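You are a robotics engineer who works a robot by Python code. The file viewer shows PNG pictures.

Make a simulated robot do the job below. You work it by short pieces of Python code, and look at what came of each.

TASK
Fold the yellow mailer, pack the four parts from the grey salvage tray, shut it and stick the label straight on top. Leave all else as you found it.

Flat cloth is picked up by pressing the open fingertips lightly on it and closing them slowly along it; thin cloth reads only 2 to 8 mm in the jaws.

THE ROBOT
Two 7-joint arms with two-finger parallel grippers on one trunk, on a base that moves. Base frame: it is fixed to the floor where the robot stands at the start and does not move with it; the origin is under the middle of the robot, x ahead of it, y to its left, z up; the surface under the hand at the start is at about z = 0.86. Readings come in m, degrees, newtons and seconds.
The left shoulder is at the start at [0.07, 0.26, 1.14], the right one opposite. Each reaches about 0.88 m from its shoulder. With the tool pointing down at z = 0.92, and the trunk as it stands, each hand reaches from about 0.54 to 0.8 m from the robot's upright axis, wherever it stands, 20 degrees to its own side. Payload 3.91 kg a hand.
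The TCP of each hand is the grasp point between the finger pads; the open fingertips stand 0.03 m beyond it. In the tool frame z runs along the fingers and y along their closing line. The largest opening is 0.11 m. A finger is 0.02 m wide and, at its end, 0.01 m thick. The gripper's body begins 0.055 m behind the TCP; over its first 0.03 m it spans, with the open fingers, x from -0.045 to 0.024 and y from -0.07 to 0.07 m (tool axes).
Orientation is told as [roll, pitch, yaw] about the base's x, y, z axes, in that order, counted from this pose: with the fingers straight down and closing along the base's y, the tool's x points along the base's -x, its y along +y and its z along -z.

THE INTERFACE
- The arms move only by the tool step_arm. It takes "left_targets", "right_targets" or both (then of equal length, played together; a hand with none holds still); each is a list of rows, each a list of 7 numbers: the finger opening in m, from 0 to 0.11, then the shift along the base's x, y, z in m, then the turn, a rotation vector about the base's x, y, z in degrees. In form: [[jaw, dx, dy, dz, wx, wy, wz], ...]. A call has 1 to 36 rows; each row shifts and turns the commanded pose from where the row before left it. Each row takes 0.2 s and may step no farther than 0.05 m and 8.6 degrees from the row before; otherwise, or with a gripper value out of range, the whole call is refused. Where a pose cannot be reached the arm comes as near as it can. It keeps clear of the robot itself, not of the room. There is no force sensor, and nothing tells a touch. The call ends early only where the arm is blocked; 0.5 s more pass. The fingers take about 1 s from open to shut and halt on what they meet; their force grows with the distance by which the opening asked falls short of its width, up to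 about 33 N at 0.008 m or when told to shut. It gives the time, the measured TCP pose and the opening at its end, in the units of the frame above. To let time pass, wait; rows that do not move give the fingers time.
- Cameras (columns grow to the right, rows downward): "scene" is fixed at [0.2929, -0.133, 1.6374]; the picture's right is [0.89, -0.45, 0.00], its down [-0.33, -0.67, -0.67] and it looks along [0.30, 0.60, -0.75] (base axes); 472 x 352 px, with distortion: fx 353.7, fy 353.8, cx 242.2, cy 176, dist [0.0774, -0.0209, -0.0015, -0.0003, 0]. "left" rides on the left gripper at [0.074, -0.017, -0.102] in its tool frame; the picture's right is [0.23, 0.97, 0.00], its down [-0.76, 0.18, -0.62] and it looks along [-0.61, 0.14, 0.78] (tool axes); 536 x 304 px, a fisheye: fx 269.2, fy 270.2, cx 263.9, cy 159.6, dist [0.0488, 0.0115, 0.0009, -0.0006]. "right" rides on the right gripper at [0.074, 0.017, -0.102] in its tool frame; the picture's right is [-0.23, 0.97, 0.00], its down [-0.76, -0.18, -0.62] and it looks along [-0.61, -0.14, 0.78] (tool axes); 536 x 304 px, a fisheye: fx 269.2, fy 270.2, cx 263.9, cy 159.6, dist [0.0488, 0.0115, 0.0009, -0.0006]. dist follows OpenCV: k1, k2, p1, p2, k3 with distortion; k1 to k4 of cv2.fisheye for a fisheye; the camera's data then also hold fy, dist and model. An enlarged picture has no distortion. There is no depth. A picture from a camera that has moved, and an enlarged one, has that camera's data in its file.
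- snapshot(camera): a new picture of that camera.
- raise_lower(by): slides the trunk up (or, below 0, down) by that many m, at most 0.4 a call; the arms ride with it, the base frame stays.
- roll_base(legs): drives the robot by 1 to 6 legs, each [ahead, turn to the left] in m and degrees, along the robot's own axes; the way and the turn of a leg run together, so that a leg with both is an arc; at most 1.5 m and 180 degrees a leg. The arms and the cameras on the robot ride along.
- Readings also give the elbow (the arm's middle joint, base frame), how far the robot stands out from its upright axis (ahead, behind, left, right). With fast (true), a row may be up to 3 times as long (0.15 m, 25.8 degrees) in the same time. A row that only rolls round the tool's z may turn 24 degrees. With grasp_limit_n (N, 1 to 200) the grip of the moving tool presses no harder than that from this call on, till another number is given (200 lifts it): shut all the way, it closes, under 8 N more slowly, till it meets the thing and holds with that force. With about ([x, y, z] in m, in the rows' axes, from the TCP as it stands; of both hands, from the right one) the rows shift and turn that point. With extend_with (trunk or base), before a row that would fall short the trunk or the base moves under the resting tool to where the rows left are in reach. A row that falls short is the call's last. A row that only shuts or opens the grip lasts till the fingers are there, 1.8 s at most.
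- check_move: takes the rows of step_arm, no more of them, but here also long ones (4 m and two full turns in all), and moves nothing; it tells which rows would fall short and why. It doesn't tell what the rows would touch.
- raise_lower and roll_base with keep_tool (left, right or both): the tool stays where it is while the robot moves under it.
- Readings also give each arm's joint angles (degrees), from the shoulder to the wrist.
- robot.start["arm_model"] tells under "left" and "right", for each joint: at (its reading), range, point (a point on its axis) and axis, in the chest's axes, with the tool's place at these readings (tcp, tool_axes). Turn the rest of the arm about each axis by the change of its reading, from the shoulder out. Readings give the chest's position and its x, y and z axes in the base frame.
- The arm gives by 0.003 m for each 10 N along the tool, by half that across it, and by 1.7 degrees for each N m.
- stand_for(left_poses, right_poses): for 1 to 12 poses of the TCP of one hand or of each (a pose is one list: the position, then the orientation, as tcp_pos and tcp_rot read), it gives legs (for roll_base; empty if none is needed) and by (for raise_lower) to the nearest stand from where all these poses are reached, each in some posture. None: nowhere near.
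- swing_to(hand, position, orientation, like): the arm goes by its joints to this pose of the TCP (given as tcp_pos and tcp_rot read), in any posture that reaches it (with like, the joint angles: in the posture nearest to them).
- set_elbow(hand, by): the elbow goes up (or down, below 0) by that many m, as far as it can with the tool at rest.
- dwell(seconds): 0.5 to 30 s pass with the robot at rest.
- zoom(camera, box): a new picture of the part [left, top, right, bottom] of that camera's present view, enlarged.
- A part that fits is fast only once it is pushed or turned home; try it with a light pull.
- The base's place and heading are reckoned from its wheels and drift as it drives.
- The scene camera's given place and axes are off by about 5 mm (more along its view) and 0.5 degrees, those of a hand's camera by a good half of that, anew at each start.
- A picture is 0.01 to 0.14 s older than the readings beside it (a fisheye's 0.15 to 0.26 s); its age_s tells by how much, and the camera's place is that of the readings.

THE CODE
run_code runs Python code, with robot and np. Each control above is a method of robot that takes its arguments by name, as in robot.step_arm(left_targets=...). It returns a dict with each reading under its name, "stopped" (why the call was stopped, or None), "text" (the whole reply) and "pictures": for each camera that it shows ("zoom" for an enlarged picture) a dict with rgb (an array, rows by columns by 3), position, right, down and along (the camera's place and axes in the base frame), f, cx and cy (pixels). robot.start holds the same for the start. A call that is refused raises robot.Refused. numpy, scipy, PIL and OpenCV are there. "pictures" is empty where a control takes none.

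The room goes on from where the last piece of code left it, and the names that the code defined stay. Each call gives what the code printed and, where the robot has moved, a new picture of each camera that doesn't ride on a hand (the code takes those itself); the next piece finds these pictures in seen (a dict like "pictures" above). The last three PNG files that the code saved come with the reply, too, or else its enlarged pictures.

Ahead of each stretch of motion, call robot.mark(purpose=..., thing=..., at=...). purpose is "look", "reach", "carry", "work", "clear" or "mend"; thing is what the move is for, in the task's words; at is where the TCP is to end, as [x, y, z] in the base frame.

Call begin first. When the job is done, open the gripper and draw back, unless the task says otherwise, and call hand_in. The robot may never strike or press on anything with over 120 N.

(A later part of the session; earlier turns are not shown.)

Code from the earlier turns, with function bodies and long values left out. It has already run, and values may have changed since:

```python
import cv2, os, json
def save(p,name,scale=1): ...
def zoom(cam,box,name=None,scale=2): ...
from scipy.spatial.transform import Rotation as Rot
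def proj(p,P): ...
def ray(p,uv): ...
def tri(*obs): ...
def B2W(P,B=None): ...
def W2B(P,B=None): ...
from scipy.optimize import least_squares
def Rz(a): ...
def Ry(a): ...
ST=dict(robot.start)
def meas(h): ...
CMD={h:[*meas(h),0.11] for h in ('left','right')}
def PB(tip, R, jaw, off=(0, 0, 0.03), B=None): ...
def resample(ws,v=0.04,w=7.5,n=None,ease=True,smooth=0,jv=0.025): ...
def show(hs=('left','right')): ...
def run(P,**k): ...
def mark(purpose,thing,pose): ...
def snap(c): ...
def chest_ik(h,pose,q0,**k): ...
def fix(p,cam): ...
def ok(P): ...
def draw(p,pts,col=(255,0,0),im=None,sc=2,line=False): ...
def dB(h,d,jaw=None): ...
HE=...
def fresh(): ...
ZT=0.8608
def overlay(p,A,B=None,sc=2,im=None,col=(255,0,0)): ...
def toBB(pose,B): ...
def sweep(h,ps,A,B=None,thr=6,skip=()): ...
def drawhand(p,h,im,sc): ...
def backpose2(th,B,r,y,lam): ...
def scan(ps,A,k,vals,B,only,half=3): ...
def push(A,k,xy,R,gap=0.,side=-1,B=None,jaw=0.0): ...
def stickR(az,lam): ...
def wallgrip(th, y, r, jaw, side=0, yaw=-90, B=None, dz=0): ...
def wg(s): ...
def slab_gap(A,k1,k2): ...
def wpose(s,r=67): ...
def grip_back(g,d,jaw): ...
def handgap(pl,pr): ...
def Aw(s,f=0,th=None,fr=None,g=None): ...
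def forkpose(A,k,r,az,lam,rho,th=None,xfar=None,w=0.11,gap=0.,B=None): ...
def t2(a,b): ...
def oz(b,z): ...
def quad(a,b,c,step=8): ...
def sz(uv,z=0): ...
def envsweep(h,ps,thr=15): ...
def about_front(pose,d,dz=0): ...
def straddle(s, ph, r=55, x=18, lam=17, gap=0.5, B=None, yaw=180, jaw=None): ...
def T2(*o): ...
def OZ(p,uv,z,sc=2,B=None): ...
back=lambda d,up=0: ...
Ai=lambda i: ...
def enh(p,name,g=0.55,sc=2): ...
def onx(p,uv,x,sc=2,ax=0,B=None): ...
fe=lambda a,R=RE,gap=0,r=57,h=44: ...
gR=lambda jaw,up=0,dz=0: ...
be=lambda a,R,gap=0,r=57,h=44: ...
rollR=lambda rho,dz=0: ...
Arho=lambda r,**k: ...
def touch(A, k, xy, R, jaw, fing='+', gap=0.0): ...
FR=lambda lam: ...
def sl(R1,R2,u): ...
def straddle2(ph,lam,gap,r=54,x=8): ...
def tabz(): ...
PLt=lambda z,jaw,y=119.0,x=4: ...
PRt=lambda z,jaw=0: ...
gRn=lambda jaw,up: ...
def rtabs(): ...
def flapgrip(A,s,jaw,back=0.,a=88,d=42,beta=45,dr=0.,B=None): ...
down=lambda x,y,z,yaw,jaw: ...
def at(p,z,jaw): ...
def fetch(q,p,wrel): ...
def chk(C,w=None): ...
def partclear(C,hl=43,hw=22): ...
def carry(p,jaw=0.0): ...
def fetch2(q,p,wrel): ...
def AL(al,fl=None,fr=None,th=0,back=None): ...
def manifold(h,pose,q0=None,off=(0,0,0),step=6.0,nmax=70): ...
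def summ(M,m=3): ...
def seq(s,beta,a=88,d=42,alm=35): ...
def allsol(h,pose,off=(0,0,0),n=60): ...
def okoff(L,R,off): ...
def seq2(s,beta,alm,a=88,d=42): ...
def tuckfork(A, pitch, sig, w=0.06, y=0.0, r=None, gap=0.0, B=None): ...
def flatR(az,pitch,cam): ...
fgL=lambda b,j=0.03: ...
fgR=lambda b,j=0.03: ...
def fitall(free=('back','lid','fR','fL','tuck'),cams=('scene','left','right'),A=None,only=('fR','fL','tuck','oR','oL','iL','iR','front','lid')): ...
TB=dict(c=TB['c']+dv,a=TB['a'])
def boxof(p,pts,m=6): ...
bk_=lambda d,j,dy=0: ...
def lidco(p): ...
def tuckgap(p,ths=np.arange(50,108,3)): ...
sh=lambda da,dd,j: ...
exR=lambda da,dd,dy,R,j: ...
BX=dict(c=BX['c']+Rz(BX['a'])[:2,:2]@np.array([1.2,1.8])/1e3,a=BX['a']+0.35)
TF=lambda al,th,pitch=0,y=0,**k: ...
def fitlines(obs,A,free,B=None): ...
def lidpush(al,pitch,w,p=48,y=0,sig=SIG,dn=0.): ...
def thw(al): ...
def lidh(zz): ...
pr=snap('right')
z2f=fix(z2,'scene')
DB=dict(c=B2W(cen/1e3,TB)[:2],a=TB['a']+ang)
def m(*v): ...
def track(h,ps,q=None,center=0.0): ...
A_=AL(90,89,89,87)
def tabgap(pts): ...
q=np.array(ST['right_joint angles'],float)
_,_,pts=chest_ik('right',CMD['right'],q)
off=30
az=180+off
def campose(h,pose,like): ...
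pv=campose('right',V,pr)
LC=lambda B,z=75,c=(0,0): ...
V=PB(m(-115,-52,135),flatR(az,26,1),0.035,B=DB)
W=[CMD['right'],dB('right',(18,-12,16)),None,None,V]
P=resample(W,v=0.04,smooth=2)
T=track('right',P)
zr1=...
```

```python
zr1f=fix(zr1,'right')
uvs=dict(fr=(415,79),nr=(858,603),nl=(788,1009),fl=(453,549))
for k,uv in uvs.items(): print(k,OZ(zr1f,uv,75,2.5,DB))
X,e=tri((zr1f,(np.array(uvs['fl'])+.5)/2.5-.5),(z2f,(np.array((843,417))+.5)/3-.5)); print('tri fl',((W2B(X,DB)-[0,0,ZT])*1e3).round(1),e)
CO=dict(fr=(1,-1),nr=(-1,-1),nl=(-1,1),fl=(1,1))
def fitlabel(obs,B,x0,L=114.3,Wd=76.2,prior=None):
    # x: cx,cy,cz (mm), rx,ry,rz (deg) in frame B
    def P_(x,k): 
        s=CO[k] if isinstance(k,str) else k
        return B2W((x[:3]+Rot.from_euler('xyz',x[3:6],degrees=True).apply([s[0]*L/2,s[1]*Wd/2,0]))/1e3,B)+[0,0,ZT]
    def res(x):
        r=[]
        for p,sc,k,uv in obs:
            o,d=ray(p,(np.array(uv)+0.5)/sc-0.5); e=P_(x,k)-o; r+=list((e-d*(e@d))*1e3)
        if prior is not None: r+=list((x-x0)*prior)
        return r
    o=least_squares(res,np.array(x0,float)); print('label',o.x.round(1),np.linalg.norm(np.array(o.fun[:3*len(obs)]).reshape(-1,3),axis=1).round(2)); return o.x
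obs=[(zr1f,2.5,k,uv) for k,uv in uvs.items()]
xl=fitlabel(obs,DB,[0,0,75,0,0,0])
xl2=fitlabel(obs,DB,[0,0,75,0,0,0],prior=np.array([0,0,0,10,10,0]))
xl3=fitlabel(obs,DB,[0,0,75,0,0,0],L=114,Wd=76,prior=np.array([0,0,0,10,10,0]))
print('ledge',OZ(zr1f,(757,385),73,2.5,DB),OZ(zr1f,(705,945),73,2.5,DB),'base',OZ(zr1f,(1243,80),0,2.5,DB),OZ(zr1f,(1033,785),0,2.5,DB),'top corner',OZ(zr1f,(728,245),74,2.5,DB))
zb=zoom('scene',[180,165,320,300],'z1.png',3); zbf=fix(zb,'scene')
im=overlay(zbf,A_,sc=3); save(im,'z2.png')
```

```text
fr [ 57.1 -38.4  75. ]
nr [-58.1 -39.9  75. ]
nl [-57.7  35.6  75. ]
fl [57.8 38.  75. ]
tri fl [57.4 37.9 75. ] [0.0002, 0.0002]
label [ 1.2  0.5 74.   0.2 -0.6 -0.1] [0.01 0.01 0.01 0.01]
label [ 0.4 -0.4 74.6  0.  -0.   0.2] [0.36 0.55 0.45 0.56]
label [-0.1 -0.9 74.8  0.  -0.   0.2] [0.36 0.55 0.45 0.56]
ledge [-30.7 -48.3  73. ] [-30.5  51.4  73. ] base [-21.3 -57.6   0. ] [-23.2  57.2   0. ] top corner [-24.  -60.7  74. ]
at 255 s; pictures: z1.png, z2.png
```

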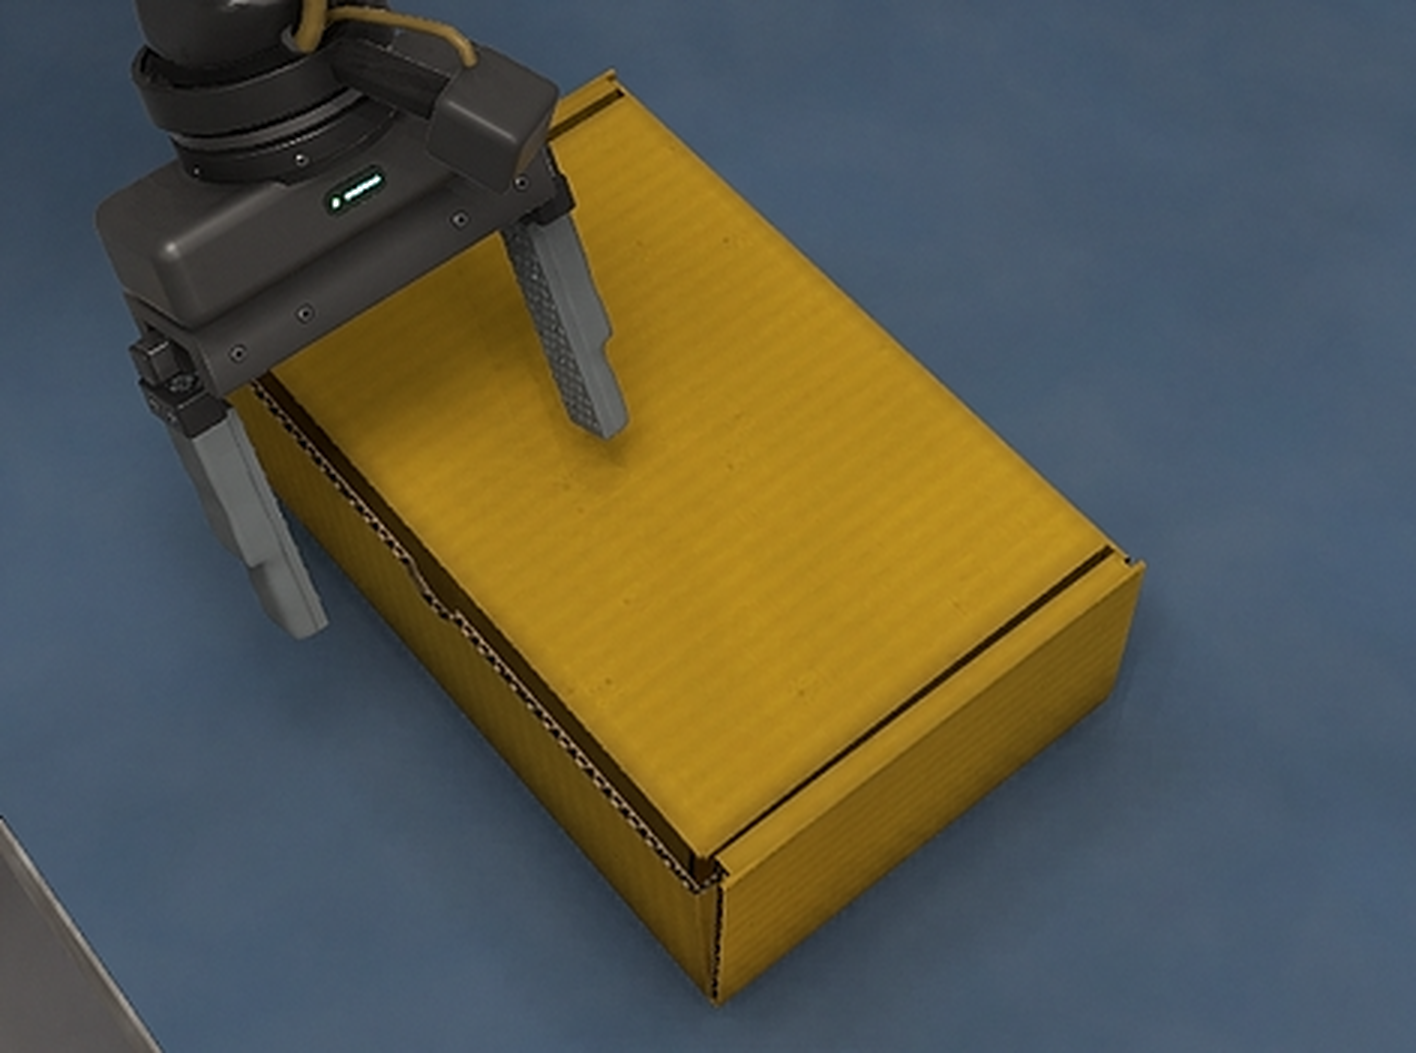

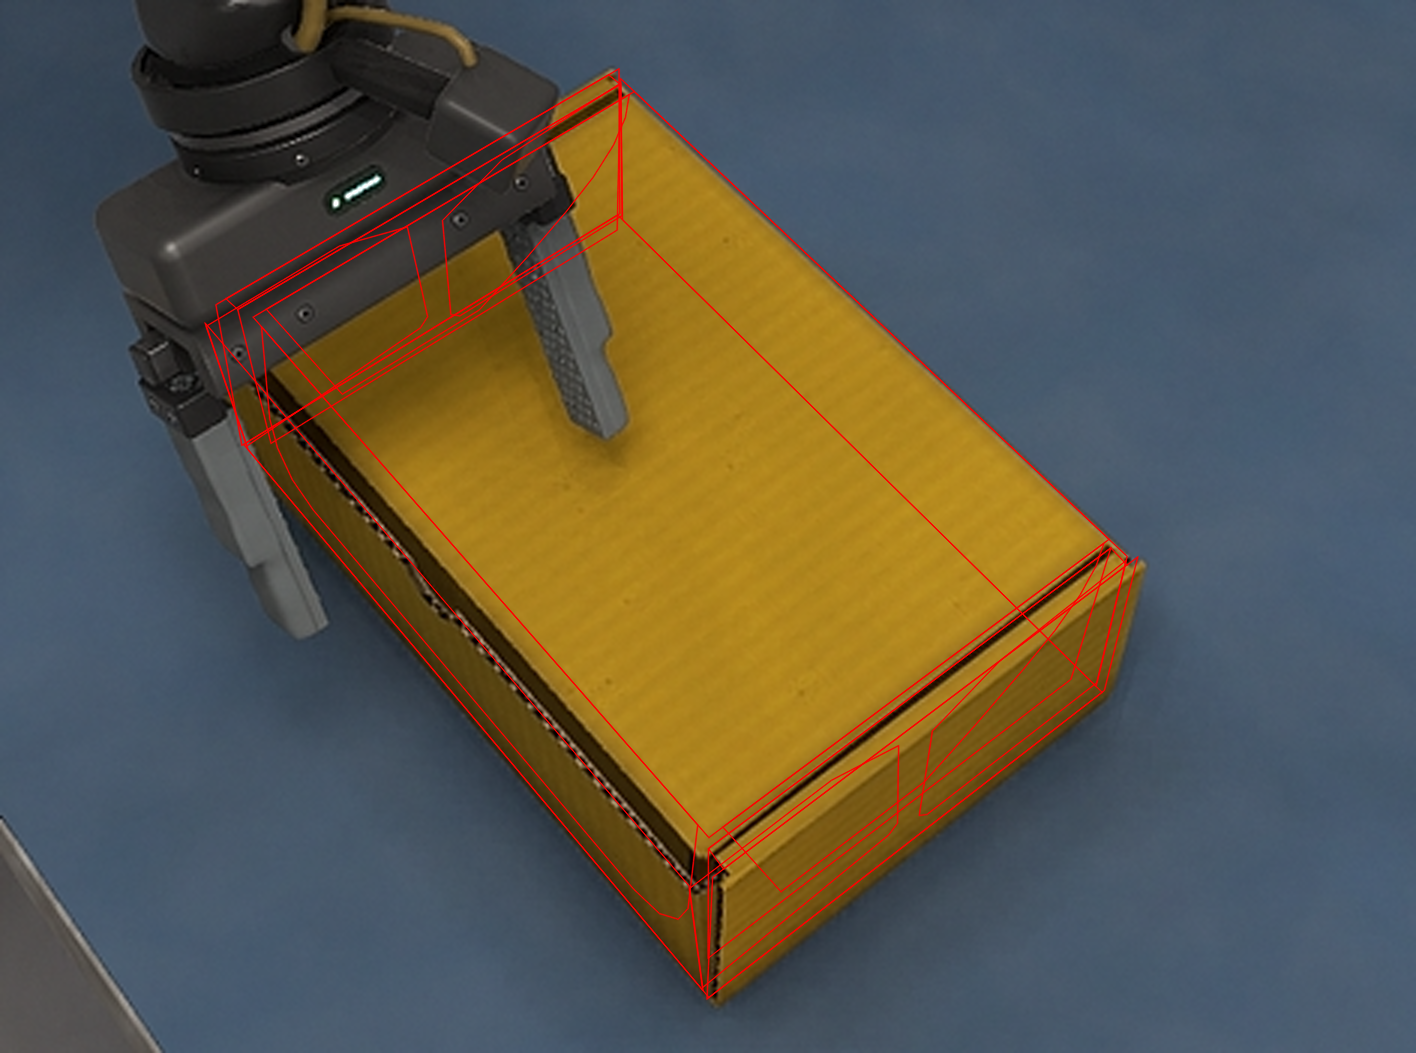

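```python
fresh(); show(('right',))
RG=lambda p: Ry(p)@flatR(az,0,1)
print(RG(3)[:,2].round(3),RG(3)[:,1].round(3))
G=PB(m(-43,0,74.4),RG(3),0.022,B=DB)
u=RG(3)[:,2]
W=[CMD['right'],PB(m(*(np.array([-43,0,76])-42*u)),RG(5),0.032,B=DB),G]
P=resample(W,v=0.022,w=6,smooth=1)
print(len(P))
for p in P: print((toBB(p,DB)[0]*1e3).round(),end=' ')
print(); sweep('right',P,A_,thr=15)
T=track('right',P); print(T[-1][0].round(),tabgap(T[-1][2]))
if ok({'right':P}):
    mark('reach','label',G)
    run({'right':P}); fresh(); print((toBB(list(meas('right'))+[0],DB)[0]*1e3).round(1))
    pr2=snap('right'); save(pr2,'r.png',2)
    zr2=zoom('right',[200,20,330,150],'z1.png',2)
```

```text
r tipB [  71.5 -571.9  134.1] zB [ 0.48  0.76 -0.44] err [ 1.1 -2.1 -1. ] 0.2 jaw 0.0353 q [104, 65, -113, 51, -38, 67, -36] el [-0.3  -0.63  1.15]
[ 0.865  0.5   -0.045] [-0.052 -0.    -0.999]
7
[-109.  -47.  126.] [-101.  -40.  113.] [-92. -32.  99.] [-82. -24.  86.] [-69. -15.  79.] [-54.  -6.  76.] [-43.  -0.  74.] 
   4 {'body/table': 14}
   5 {'body/table': 9}
   6 {'body/table': 8}
[ 61.  60. -68.  54. -14.  64. -25.] [126 116  65  24]
r tipB [ 110.6 -491.3   74.5] zB [ 0.52  0.85 -0.05] err [ 1.5 -1.3  0.1] 0.4 jaw 0.0223 q [62, 60, -68, 54, -15, 64, -26] el [-0.3  -0.62  1.03]
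[-41.9  -0.1  74.3]
at 257 s; pictures: scene, r.png, z1.png
```

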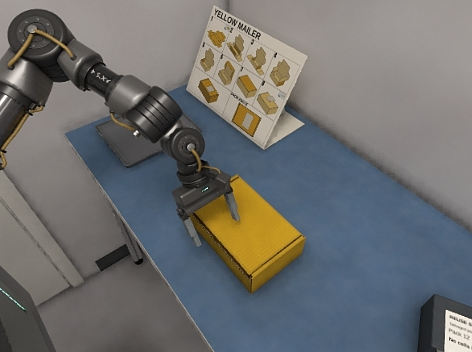

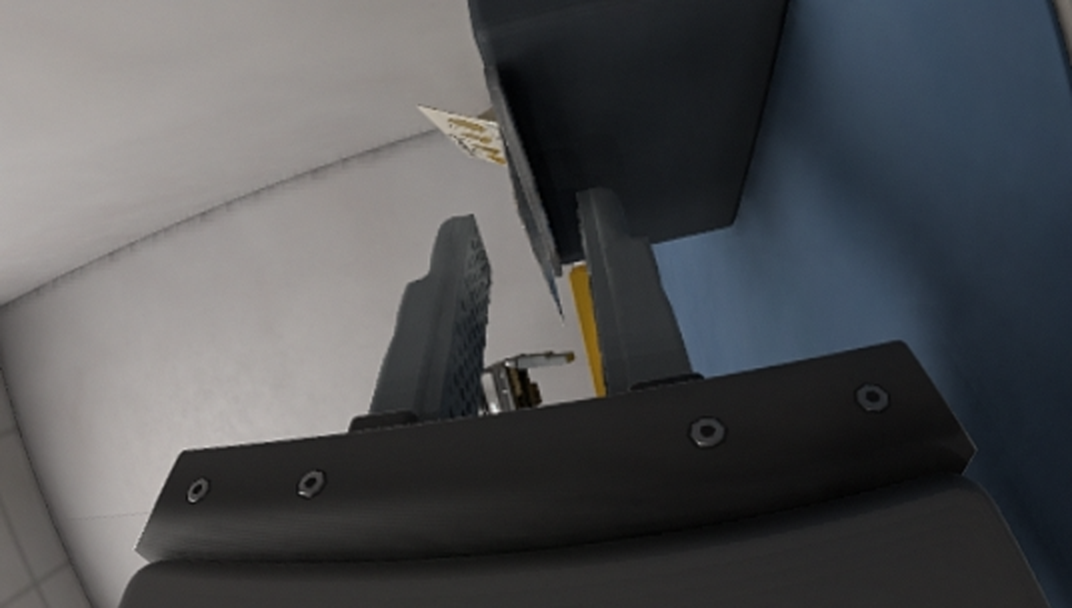

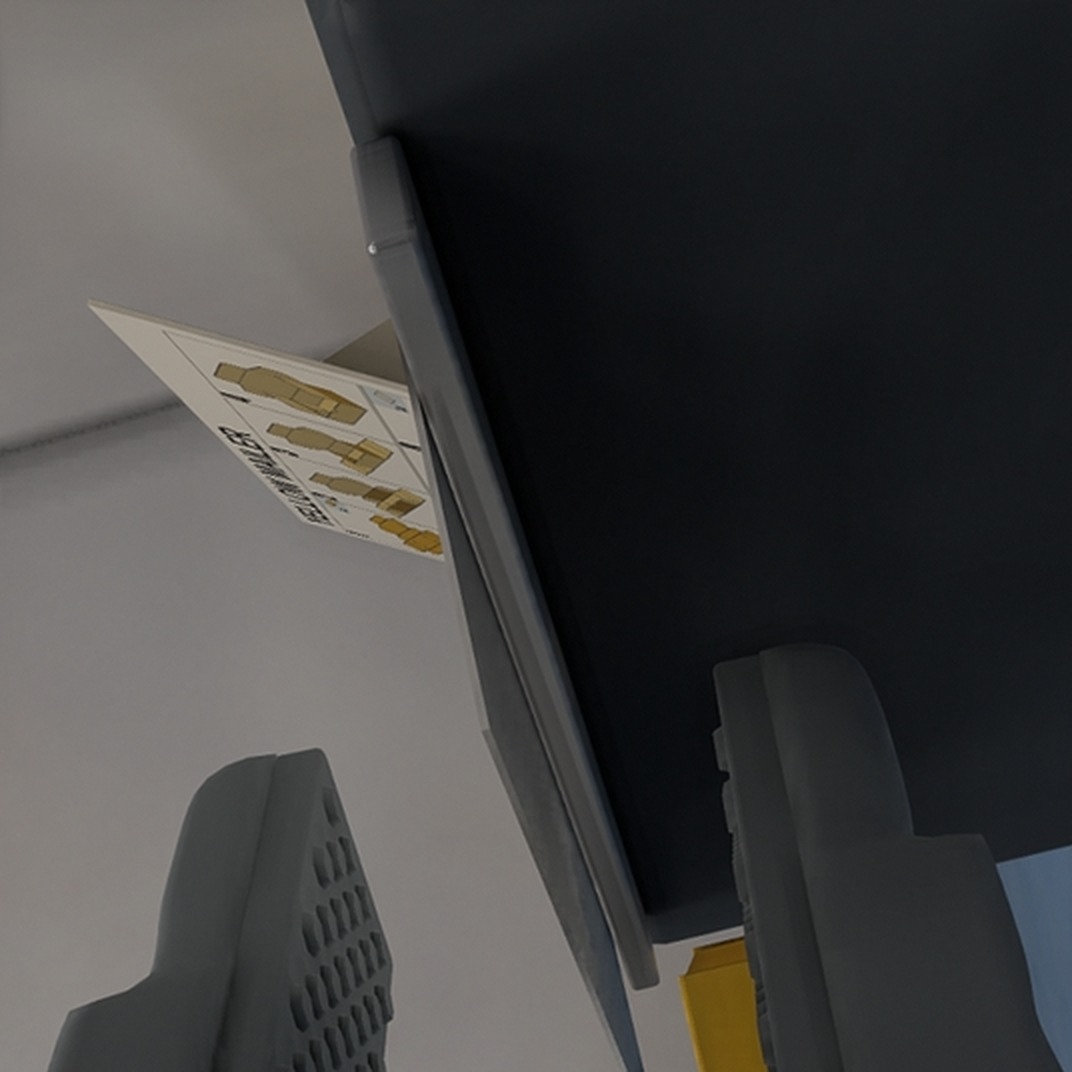

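```python
zr2f=fix(zr2,'right'); pr2f=fix(pr2,'right')
def TF(X,h='right'):
    p,R=meas(h); return ((np.asarray(X)-p)@R*1e3).round(1)
X,e=tri((zr1f,(np.array(uvs['nr'])+.5)/2.5-.5),(zr2f,(np.array((484,732))+.5)/2-.5)); print('nr',((W2B(X,DB)-[0,0,ZT])*1e3).round(1),e,TF(X))
X2,e=tri((zr1f,(np.array(uvs['nl'])+.5)/2.5-.5),(pr2f,(np.array((564,321))+.5)/2-.5)); print('nl',((W2B(X2,DB)-[0,0,ZT])*1e3).round(1),e,TF(X2))
print('mid',TF((X+X2)/2))
im=drawhand(zr2f,'right',cv2.resize(zr2['rgb'],None,fx=2,fy=2,interpolation=cv2.INTER_CUBIC),2)
draw(zr2f,LC(DB,74.3),(255,0,0),im,2,True); save(im,'z1.png')
```

```text
nr [-58.1 -39.   74.5] [0.0006, 0.0006] [25.5  0.6 -3.6]
nl [-56.2  37.1  74.4] [0.0006, 0.0006] [-39.3   0.9  36.3]
mid [-6.9  0.7 16.4]
at 257 s; pictures: z1.png
```

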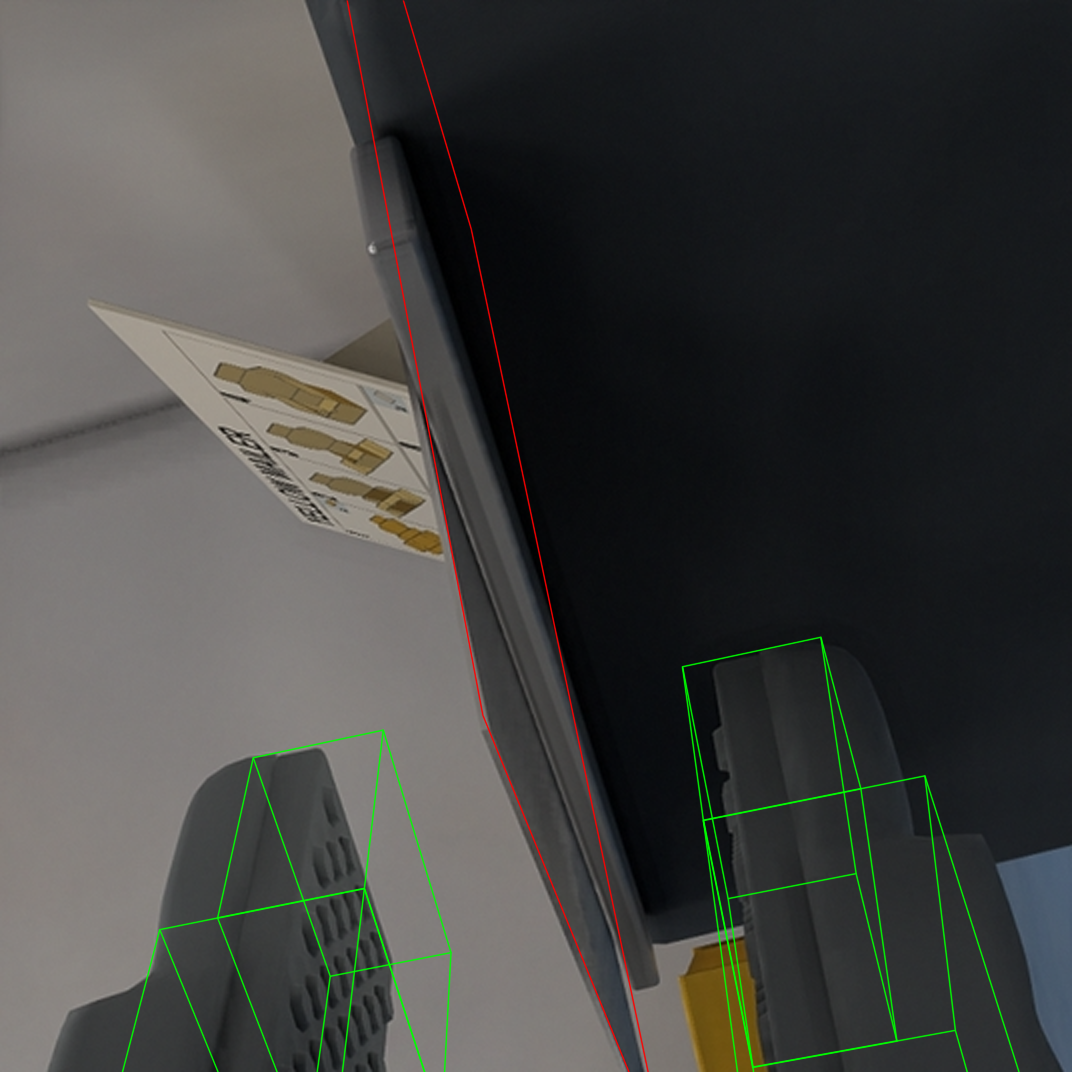

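```python
fresh()
zr2=zoom('right',[220,60,330,170],'z1.png',2); zr2f=fix(zr2,'right'); print(zr2.get('age_s'))
im=drawhand(zr2f,'right',cv2.resize(zr2['rgb'],None,fx=2,fy=2,interpolation=cv2.INTER_CUBIC),2)
draw(zr2f,LC(DB,74.3),(255,0,0),im,2,True); save(im,'z2.png'); print((toBB(list(meas('right'))+[0],DB)[0]*1e3).round(1))
```

```text
0.211
[-41.9  -0.1  74.3]
at 257 s; pictures: z1.png, z2.png
```

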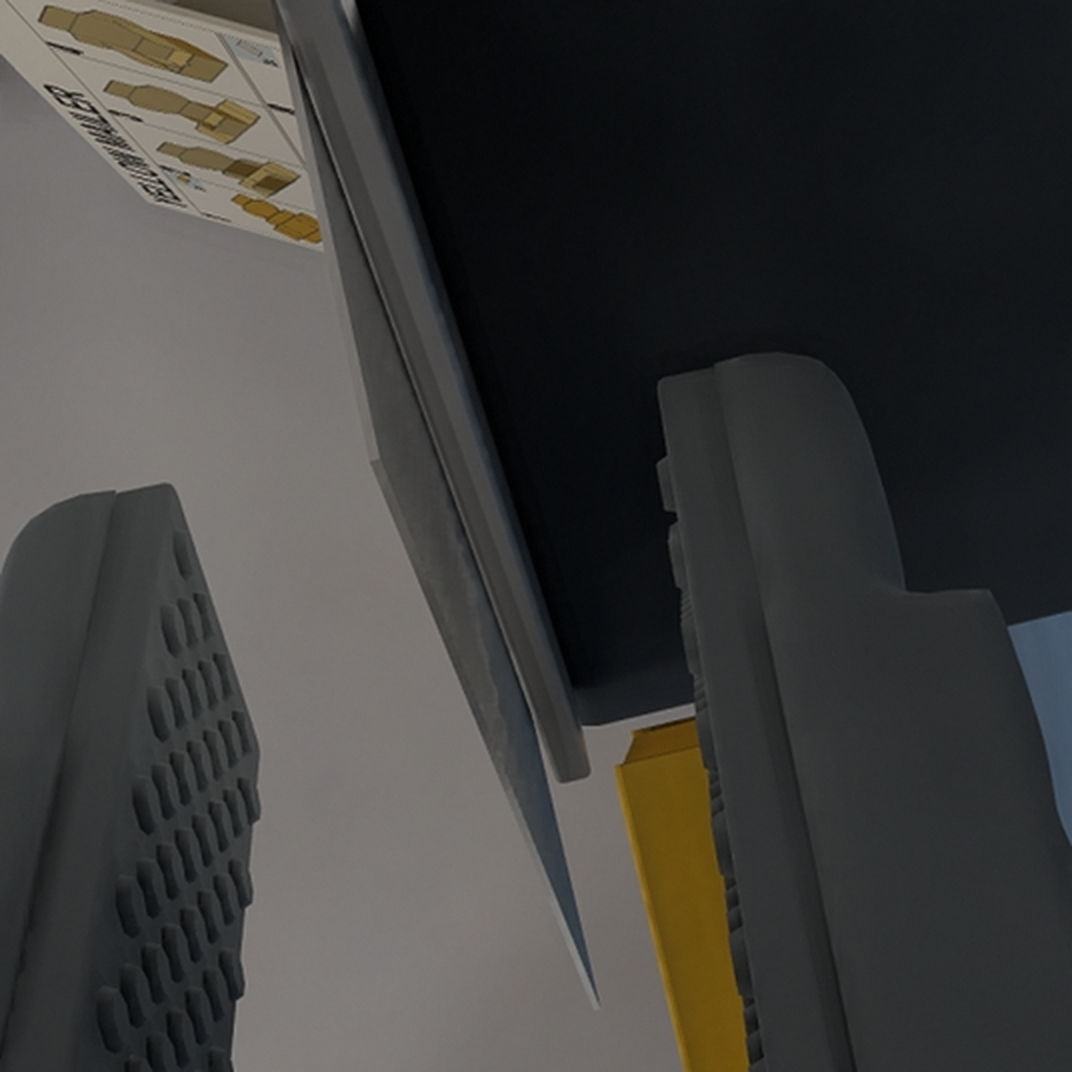

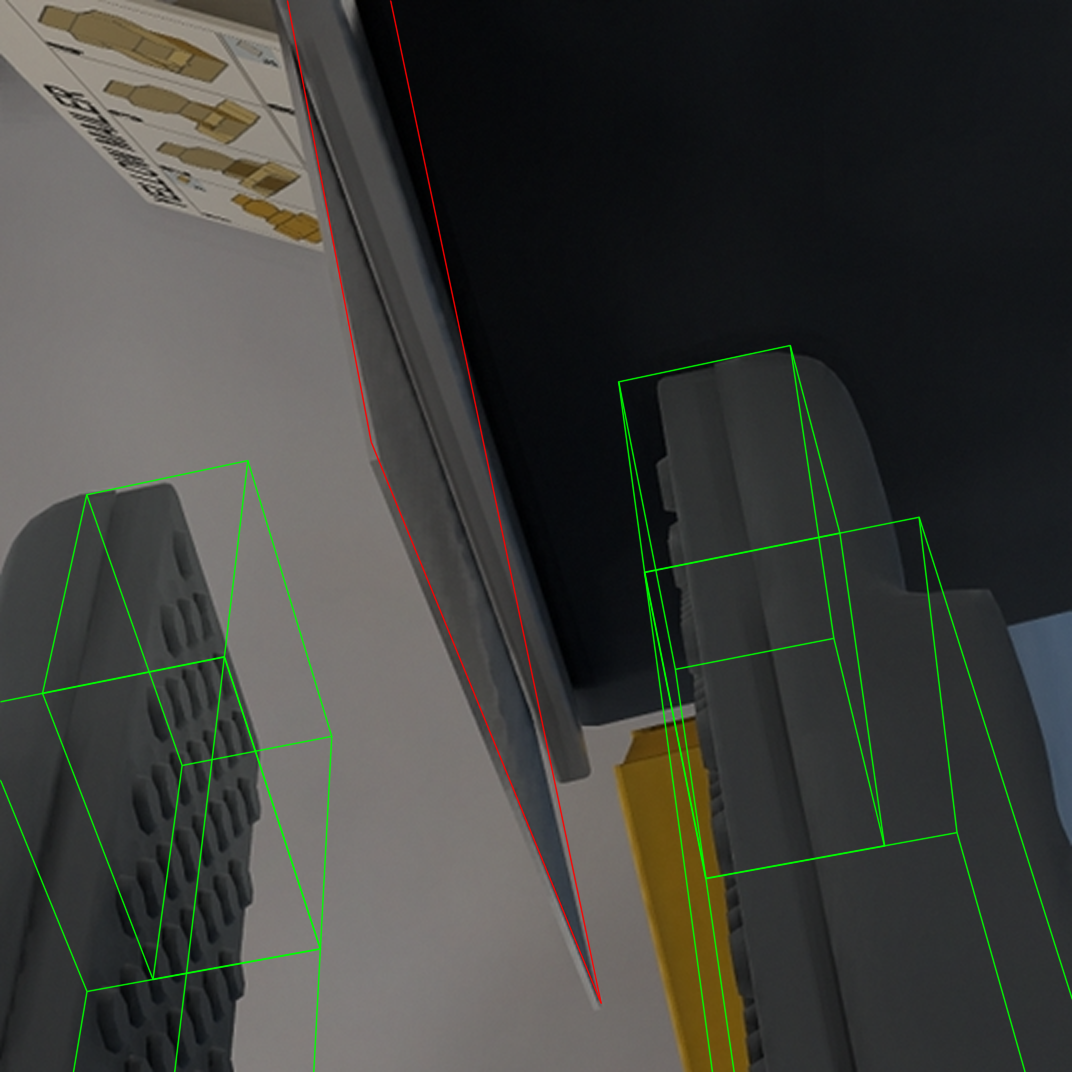

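```python
Gc=[CMD['right'][0].copy(),CMD['right'][1],0.0]
mark('reach','label',Gc)
run({'right':[Gc]})
zr3=zoom('right',[200,20,330,150],'z1.png',2)
if not 0:
    W=[CMD['right'],PB(m(-55,0,78),RG(2),0.0,B=DB),PB(m(-70,0,92),RG(1),0.0,B=DB),PB(m(-82,4,120),RG(0),0.0,B=DB)]
    P=resample(W,v=0.012,w=6,smooth=1)
    print(len(P),ST['right_gripper_width'])
    if ok({'right':P}):
        mark('carry','label',P[-1])
        run({'right':P}); fresh()
        pr4=snap('right'); save(pr4,'r.png',2)
        z4=zoom('scene',[372,252,472,352],'z2.png',2.5)
```

```text
r tipB [ 110.  -490.9   76.6] zB [ 0.52  0.85 -0.05] err [ 1.  -1.   2.2] 0.4 jaw 0.0003 q [62, 60, -68, 54, -15, 64, -26] el [-0.29 -0.62  1.03]
7 0.0003
r tipB [  74.1 -507.4  118.9] zB [ 0.52  0.85 -0.  ] err [ 1.3 -2.6 -1. ] 0.6 jaw 0.0003 q [57, 68, -60, 64, -14, 62, -23] el [-0.34 -0.64  1.04]
at 259 s; pictures: scene, z1.png, r.png, z2.png
```

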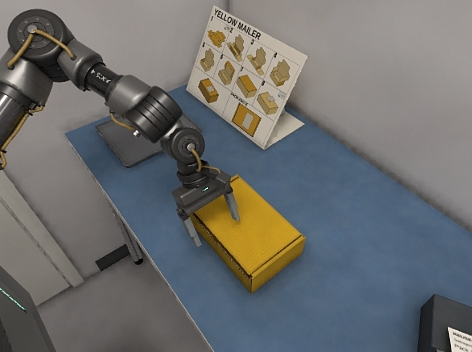

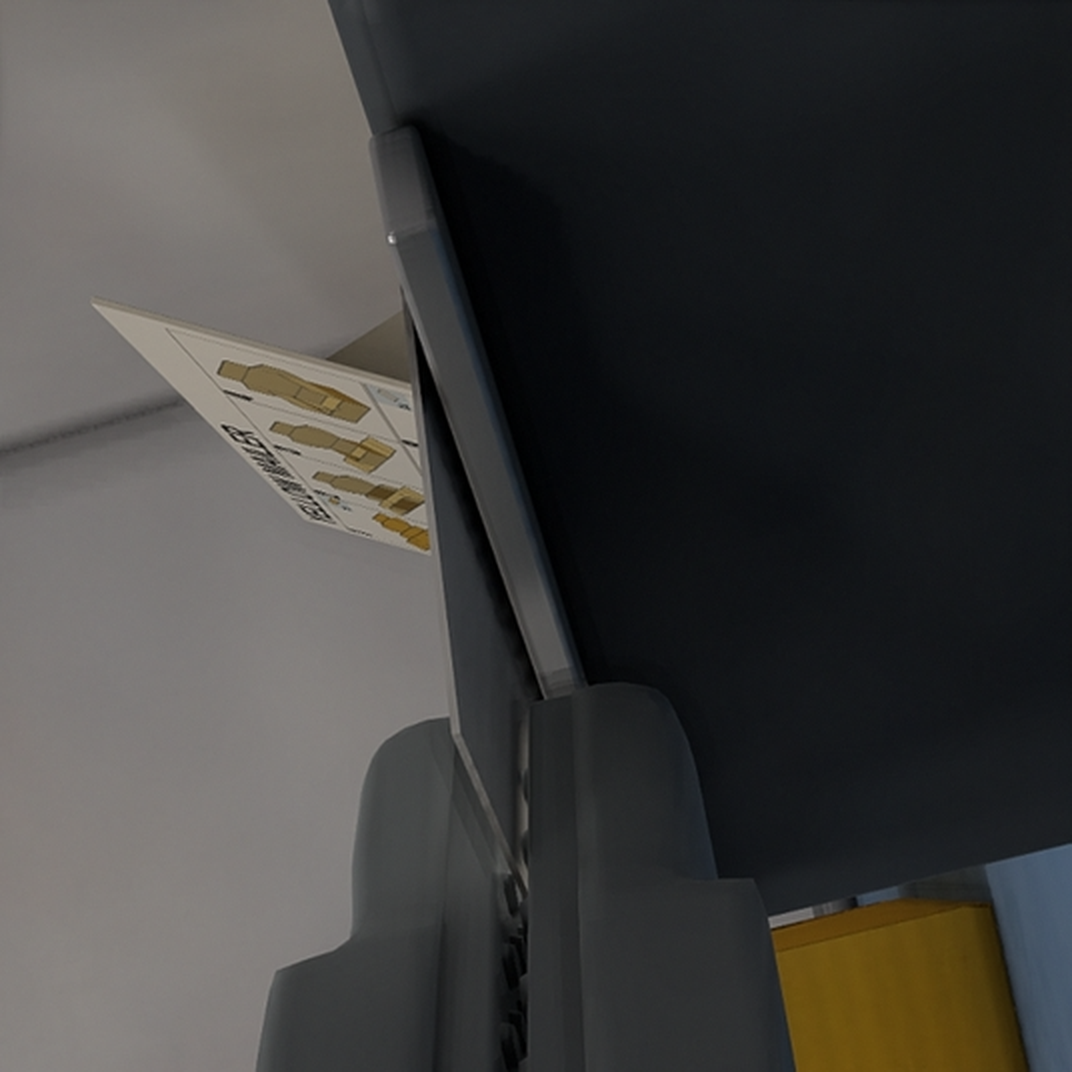

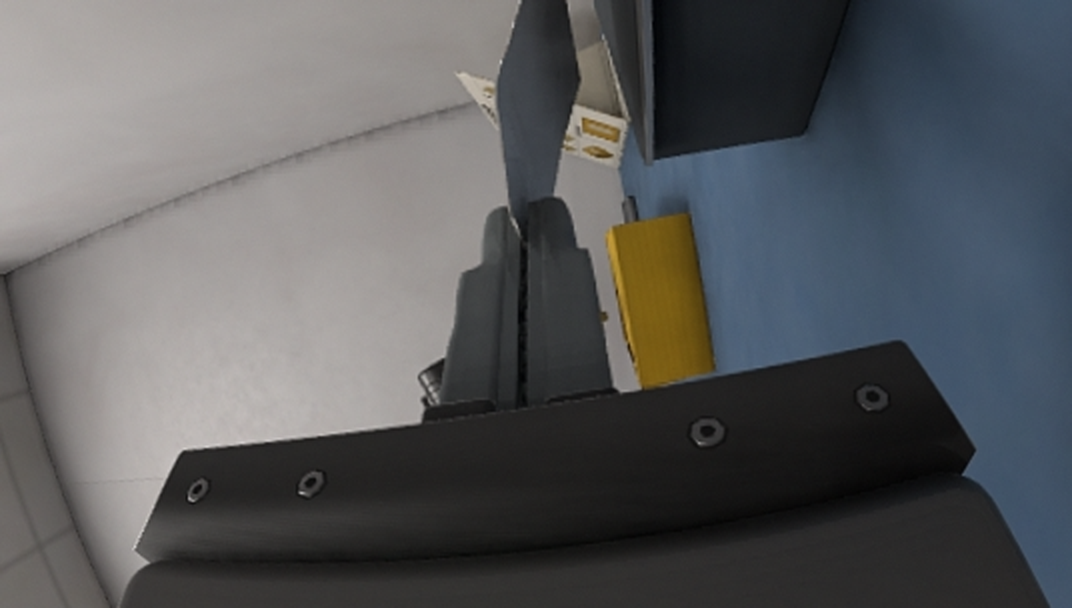

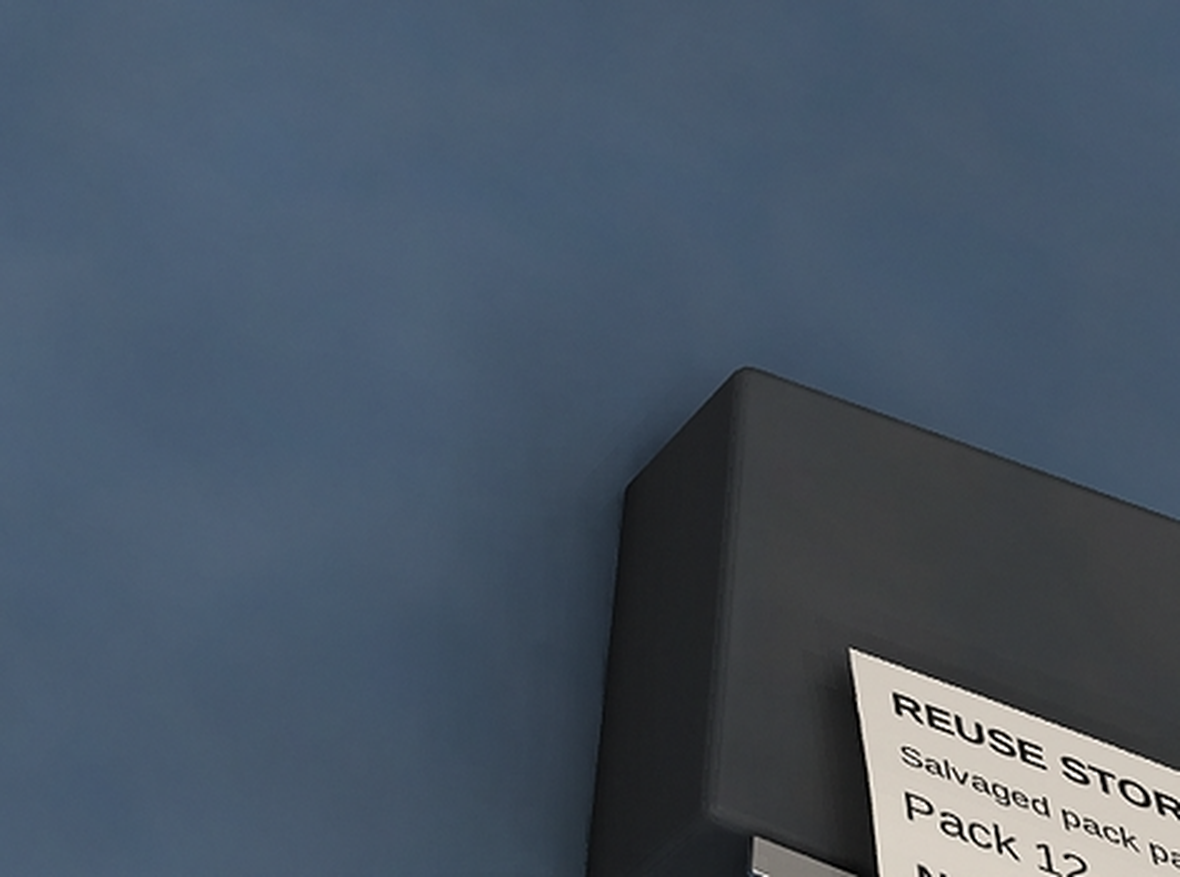

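```python
z4f=fix(z4,'scene'); pr4f=fix(pr4,'right')
X,e=tri((z4f,(np.array((849,648))+.5)/2.5-.5),(pr4f,(np.array((579.5,79))+.5)/2-.5)); print('fl',((W2B(X,DB)-[0,0,ZT])*1e3).round(1),e,TF(X))
zr5=zoom('right',[200,0,340,130],'z1.png',2.4)
zr6=zoom('right',[235,0,295,50],'z2.png',2)
```

```text
fl [12.6 41.7 96.2] [0.0003, 0.0003] [ 13.9  23.6 132.7]
at 259 s; pictures: z1.png, z2.png
```

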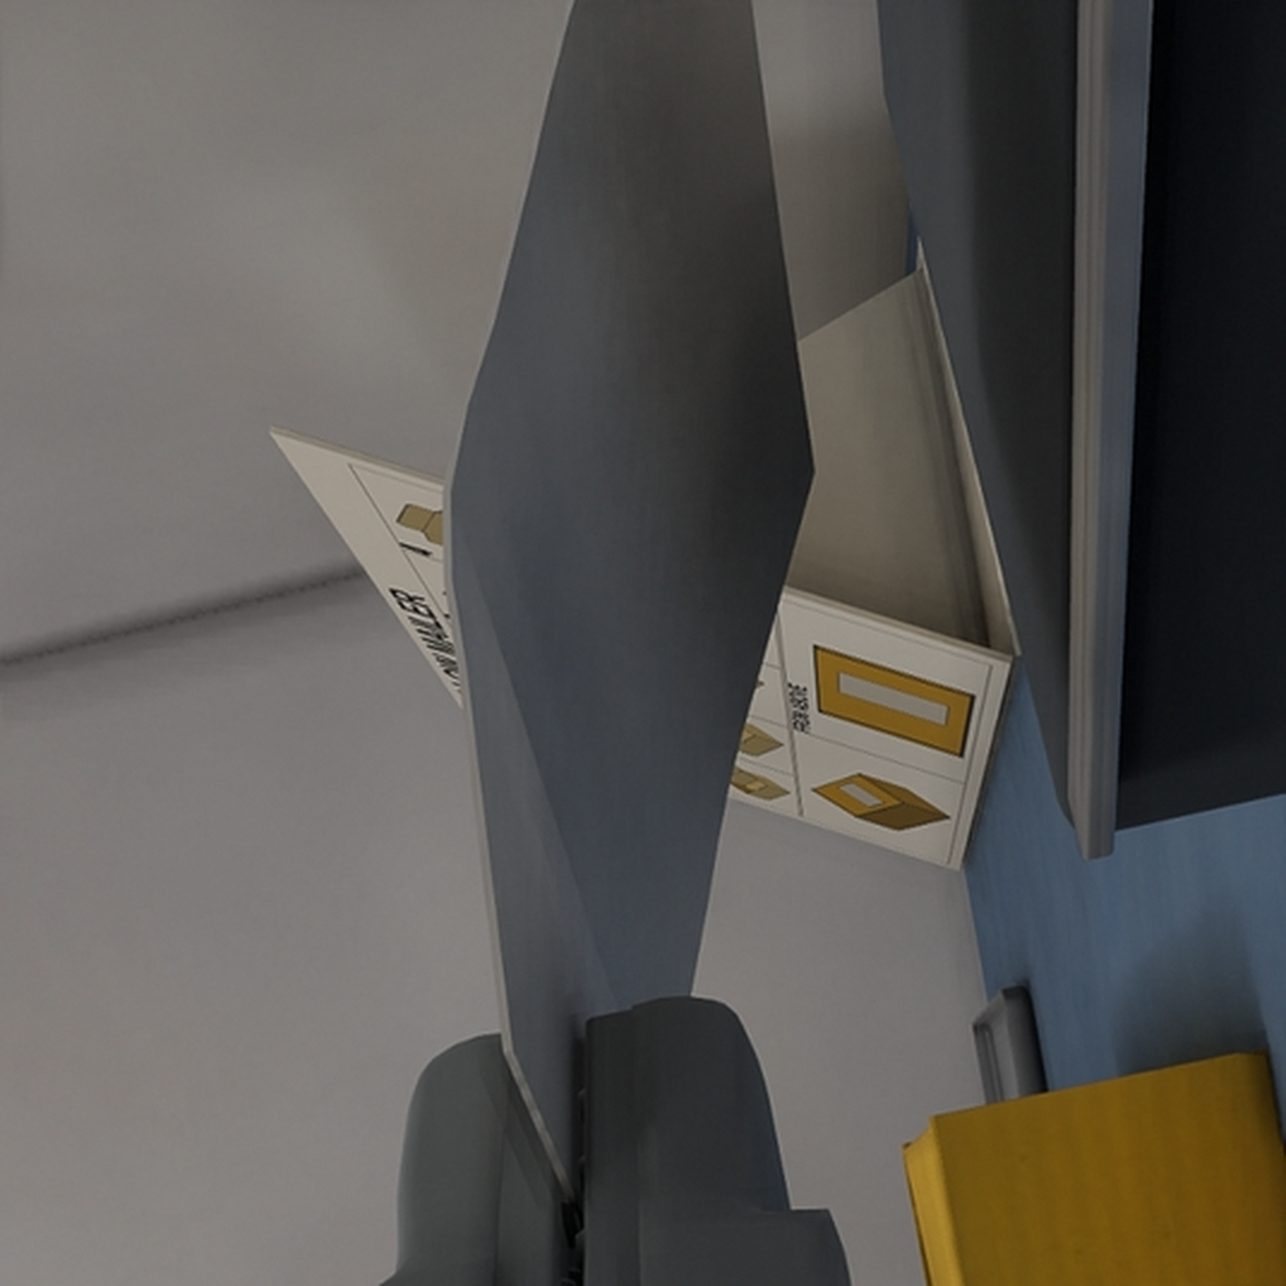

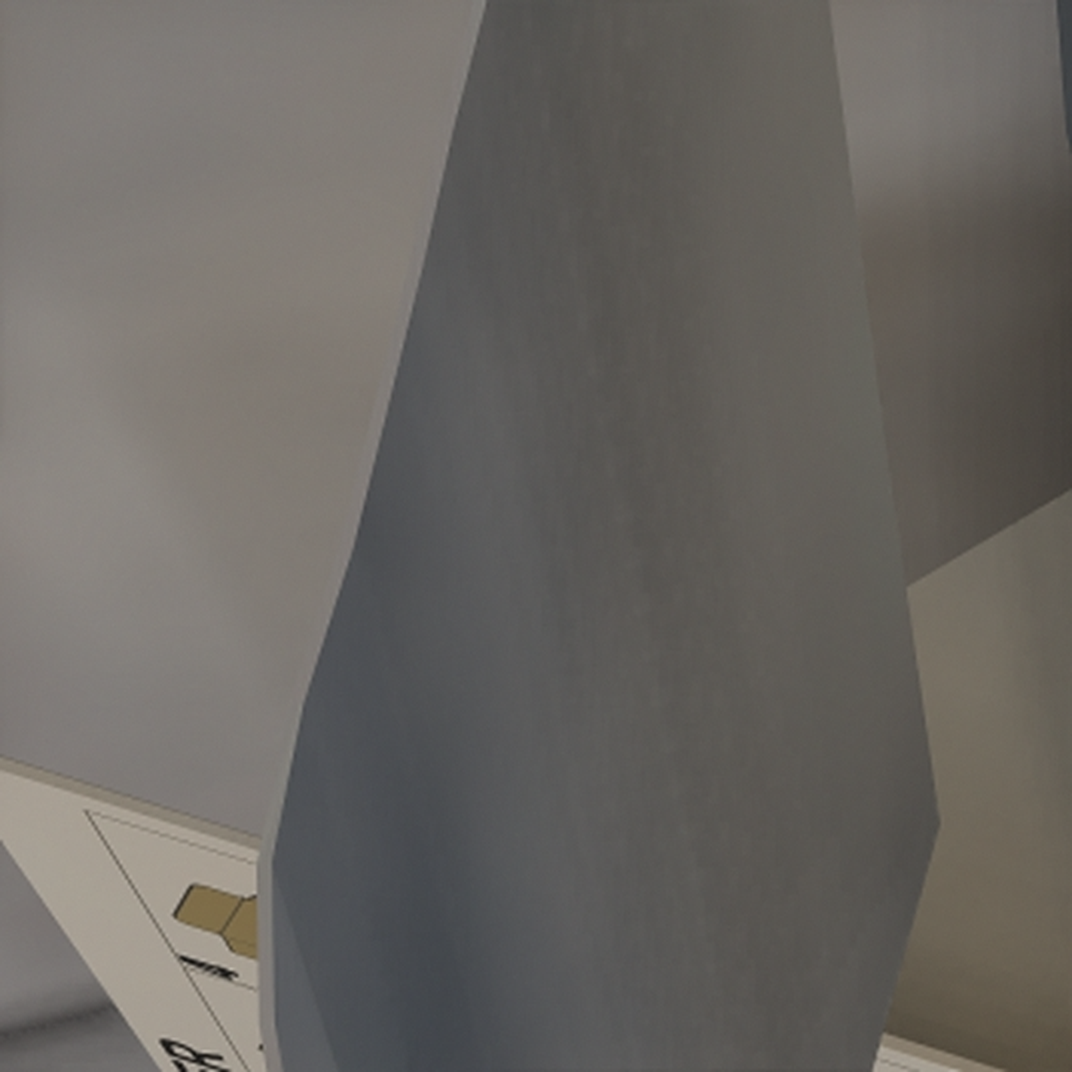

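```python
print(toBB(CMD['right'],BX)[0]*1e3)
HOV=PB(m(-38.5,-20,112),RG(0),0.0)
END=[PB(m(-42,-20,91),RG(6),0.0),PB(m(-42-50*.866,-20-25,98),RG(6),0.012)]
res_=[]
for x1 in(10,50,90):
 for z1 in(135,170):
  for da in(12,22,32):
   for x2 in(-30,10):
    for db in (4,16):
     W=[CMD['right'],PB(m(x1,-330,z1),flatR(az+da,0,1),0.0),PB(m(x2,-130,(z1+125)/2),flatR(az+db,0,1),0.0),HOV]
     P=resample(W,v=0.035,smooth=2); P2=resample([HOV]+END,v=0.02)
     T=track('right',P+P2); g=np.array([tabgap(t[2]) for t in T]).min(0)
     res_.append((g.min(),x1,z1,da,x2,db,g.tolist(),T[len(P)-1][0].round().astype(int).tolist(),(W2B(T[len(P)-1][2][3],TB)-[0,0,ZT]).round(2).tolist(),round(max(t[1] for t in T),4)))
res_.sort(key=lambda r:-r[0])
for r in res_[:12]+res_[-3:]: print(r)
```

```text
[  72.95188598 -504.93128331  120.        ]
(np.int64(12), 10, 135, 12, -30, 4, [37, 27, 12, 13], [19, 6, -51, 130, 30, -50, -95], [-0.34, -0.33, -0.09], np.float64(0.0))
(np.int64(12), 10, 135, 22, -30, 4, [35, 25, 12, 13], [20, 6, -51, 130, 31, -50, -94], [-0.33, -0.33, -0.09], np.float64(0.0))
(np.int64(12), 10, 135, 32, -30, 4, [33, 23, 12, 13], [20, 7, -52, 129, 32, -50, -94], [-0.33, -0.34, -0.09], np.float64(0.0))
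(np.int64(12), 10, 170, 12, -30, 4, [26, 16, 12, 17], [18, 5, -49, 130, 28, -50, -95], [-0.34, -0.32, -0.09], np.float64(0.0))
(np.int64(12), 10, 170, 22, -30, 4, [25, 15, 12, 17], [19, 5, -49, 130, 29, -50, -95], [-0.34, -0.33, -0.09], np.float64(0.0))
(np.int64(12), 50, 135, 12, -30, 4, [34, 24, 12, 13], [20, 6, -52, 130, 31, -50, -94], [-0.33, -0.33, -0.09], np.float64(0.0))
(np.int64(12), 50, 135, 22, -30, 4, [32, 22, 12, 13], [21, 7, -52, 129, 32, -50, -94], [-0.33, -0.34, -0.09], np.float64(0.0))
(np.int64(11), 10, 170, 32, -30, 4, [24, 14, 11, 17], [19, 6, -51, 130, 30, -50, -95], [-0.34, -0.33, -0.09], np.float64(0.0))
(np.int64(11), 50, 135, 32, -30, 4, [30, 20, 11, 13], [21, 7, -53, 129, 33, -50, -94], [-0.33, -0.34, -0.09], np.float64(0.0))
(np.int64(11), 50, 170, 12, -30, 4, [24, 14, 11, 17], [19, 5, -50, 130, 29, -50, -95], [-0.34, -0.33, -0.09], np.float64(0.0))
(np.int64(11), 50, 170, 22, -30, 4, [23, 13, 11, 17], [19, 6, -51, 130, 30, -50, -95], [-0.34, -0.33, -0.09], np.float64(0.0))
(np.int64(11), 50, 170, 32, -30, 4, [22, 12, 11, 17], [20, 6, -52, 130, 31, -50, -94], [-0.33, -0.33, -0.09], np.float64(0.0))
(np.int64(-7), 90, 170, 22, 10, 4, [3, -7, -2, 12], [23, 8, -56, 129, 36, -50, -94], [-0.32, -0.35, -0.08], np.float64(0.0))
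(np.int64(-9), 90, 170, 32, 10, 4, [1, -9, -1, 12], [24, 9, -57, 129, 37, -50, -94], [-0.31, -0.35, -0.08], np.float64(0.0))
(np.int64(-9), 90, 170, 32, 10, 16, [1, -9, -6, 9], [24, 9, -57, 129, 37, -50, -94], [-0.31, -0.35, -0.08], np.float64(0.0))
at 259 s; pictures: none, as the robot has not moved
```

```python
def sh(p,dz): return [p[0]+[0,0,dz],p[1],p[2]]
for dz in(0.06,0.10,0.14,0.18):
  best=[]
  for x1 in(10,50):
   for da in(12,24):
    for x2 in(-30,):
     for zz in (0,1):
      s=sh(CMD['right'],dz); z1=120+dz*1e3*(0.7 if zz else 0.4)
      W=[s,PB(m(x1,-330,z1),flatR(az+da,0,1),0.0),PB(m(x2,-130,(z1+125)/2),flatR(az+4,0,1),0.0),HOV]
      P=resample(W,v=0.035,smooth=2); P2=resample([HOV]+END,v=0.02)
      T=track('right',[sh(p,-dz) for p in P+P2]); g=np.array([tabgap(t[2]+[0,0,dz]) for t in T]).min(0)
      best.append((int(g.min()),x1,da,z1,g.tolist(),T[len(P)-1][0].round().astype(int).tolist(),T[-1][0].round().astype(int).tolist(),(W2B(T[len(P)-1][2][3],TB)-[0,0,ZT-dz]).round(2).tolist(),round(float(max(t[1] for t in T)),4),okoff(None,P+P2,(0,0,dz))[:80]))
  best.sort(key=lambda r:-r[0]); print(dz); print('  ',best[0]); print('  ',best[-1])
```

```text
0.06
   (31, 10, 12, 162.0, [67, 57, 38, 31], [18, 12, -57, 124, 33, -39, -88], [11, 14, -57, 133, 37, -45, -94], [-0.35, -0.37, -0.03], 0.0, 'OK')
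   (29, 50, 24, 144.0, [65, 55, 36, 29], [20, 13, -60, 123, 35, -39, -88], [13, 14, -59, 133, 39, -45, -94], [-0.34, -0.38, -0.03], 0.0, 'OK')
0.1
   (39, 10, 12, 160.0, [90, 80, 48, 39], [17, 15, -61, 119, 34, -32, -84], [11, 17, -61, 128, 37, -38, -88], [-0.35, -0.39, 0.01], 0.0, 'OK')
   (38, 50, 24, 190.0, [84, 74, 47, 38], [18, 15, -62, 119, 35, -32, -84], [12, 18, -62, 128, 38, -38, -88], [-0.35, -0.39, 0.01], 0.0, 'OK')
0.14
   (45, 10, 12, 176.0, [112, 102, 56, 45], [16, 16, -62, 113, 34, -25, -81], [10, 19, -63, 122, 36, -30, -84], [-0.36, -0.39, 0.05], 0.0, 'OK')
   (45, 50, 24, 218.0, [107, 97, 56, 45], [17, 16, -64, 113, 35, -25, -81], [11, 20, -64, 122, 38, -31, -83], [-0.36, -0.4, 0.05], 0.0, 'OK')
0.18
   (50, 10, 12, 192.0, [134, 124, 64, 50], [14, 16, -64, 107, 34, -18, -78], [9, 20, -64, 115, 36, -24, -80], [-0.37, -0.4, 0.08], 0.0, 'OK')
   (50, 50, 24, 246.0, [131, 121, 64, 50], [15, 16, -65, 107, 35, -19, -78], [10, 21, -66, 115, 37, -24, -79], [-0.37, -0.4, 0.09], 0.0, 'OK')
at 259 s; pictures: scene
```

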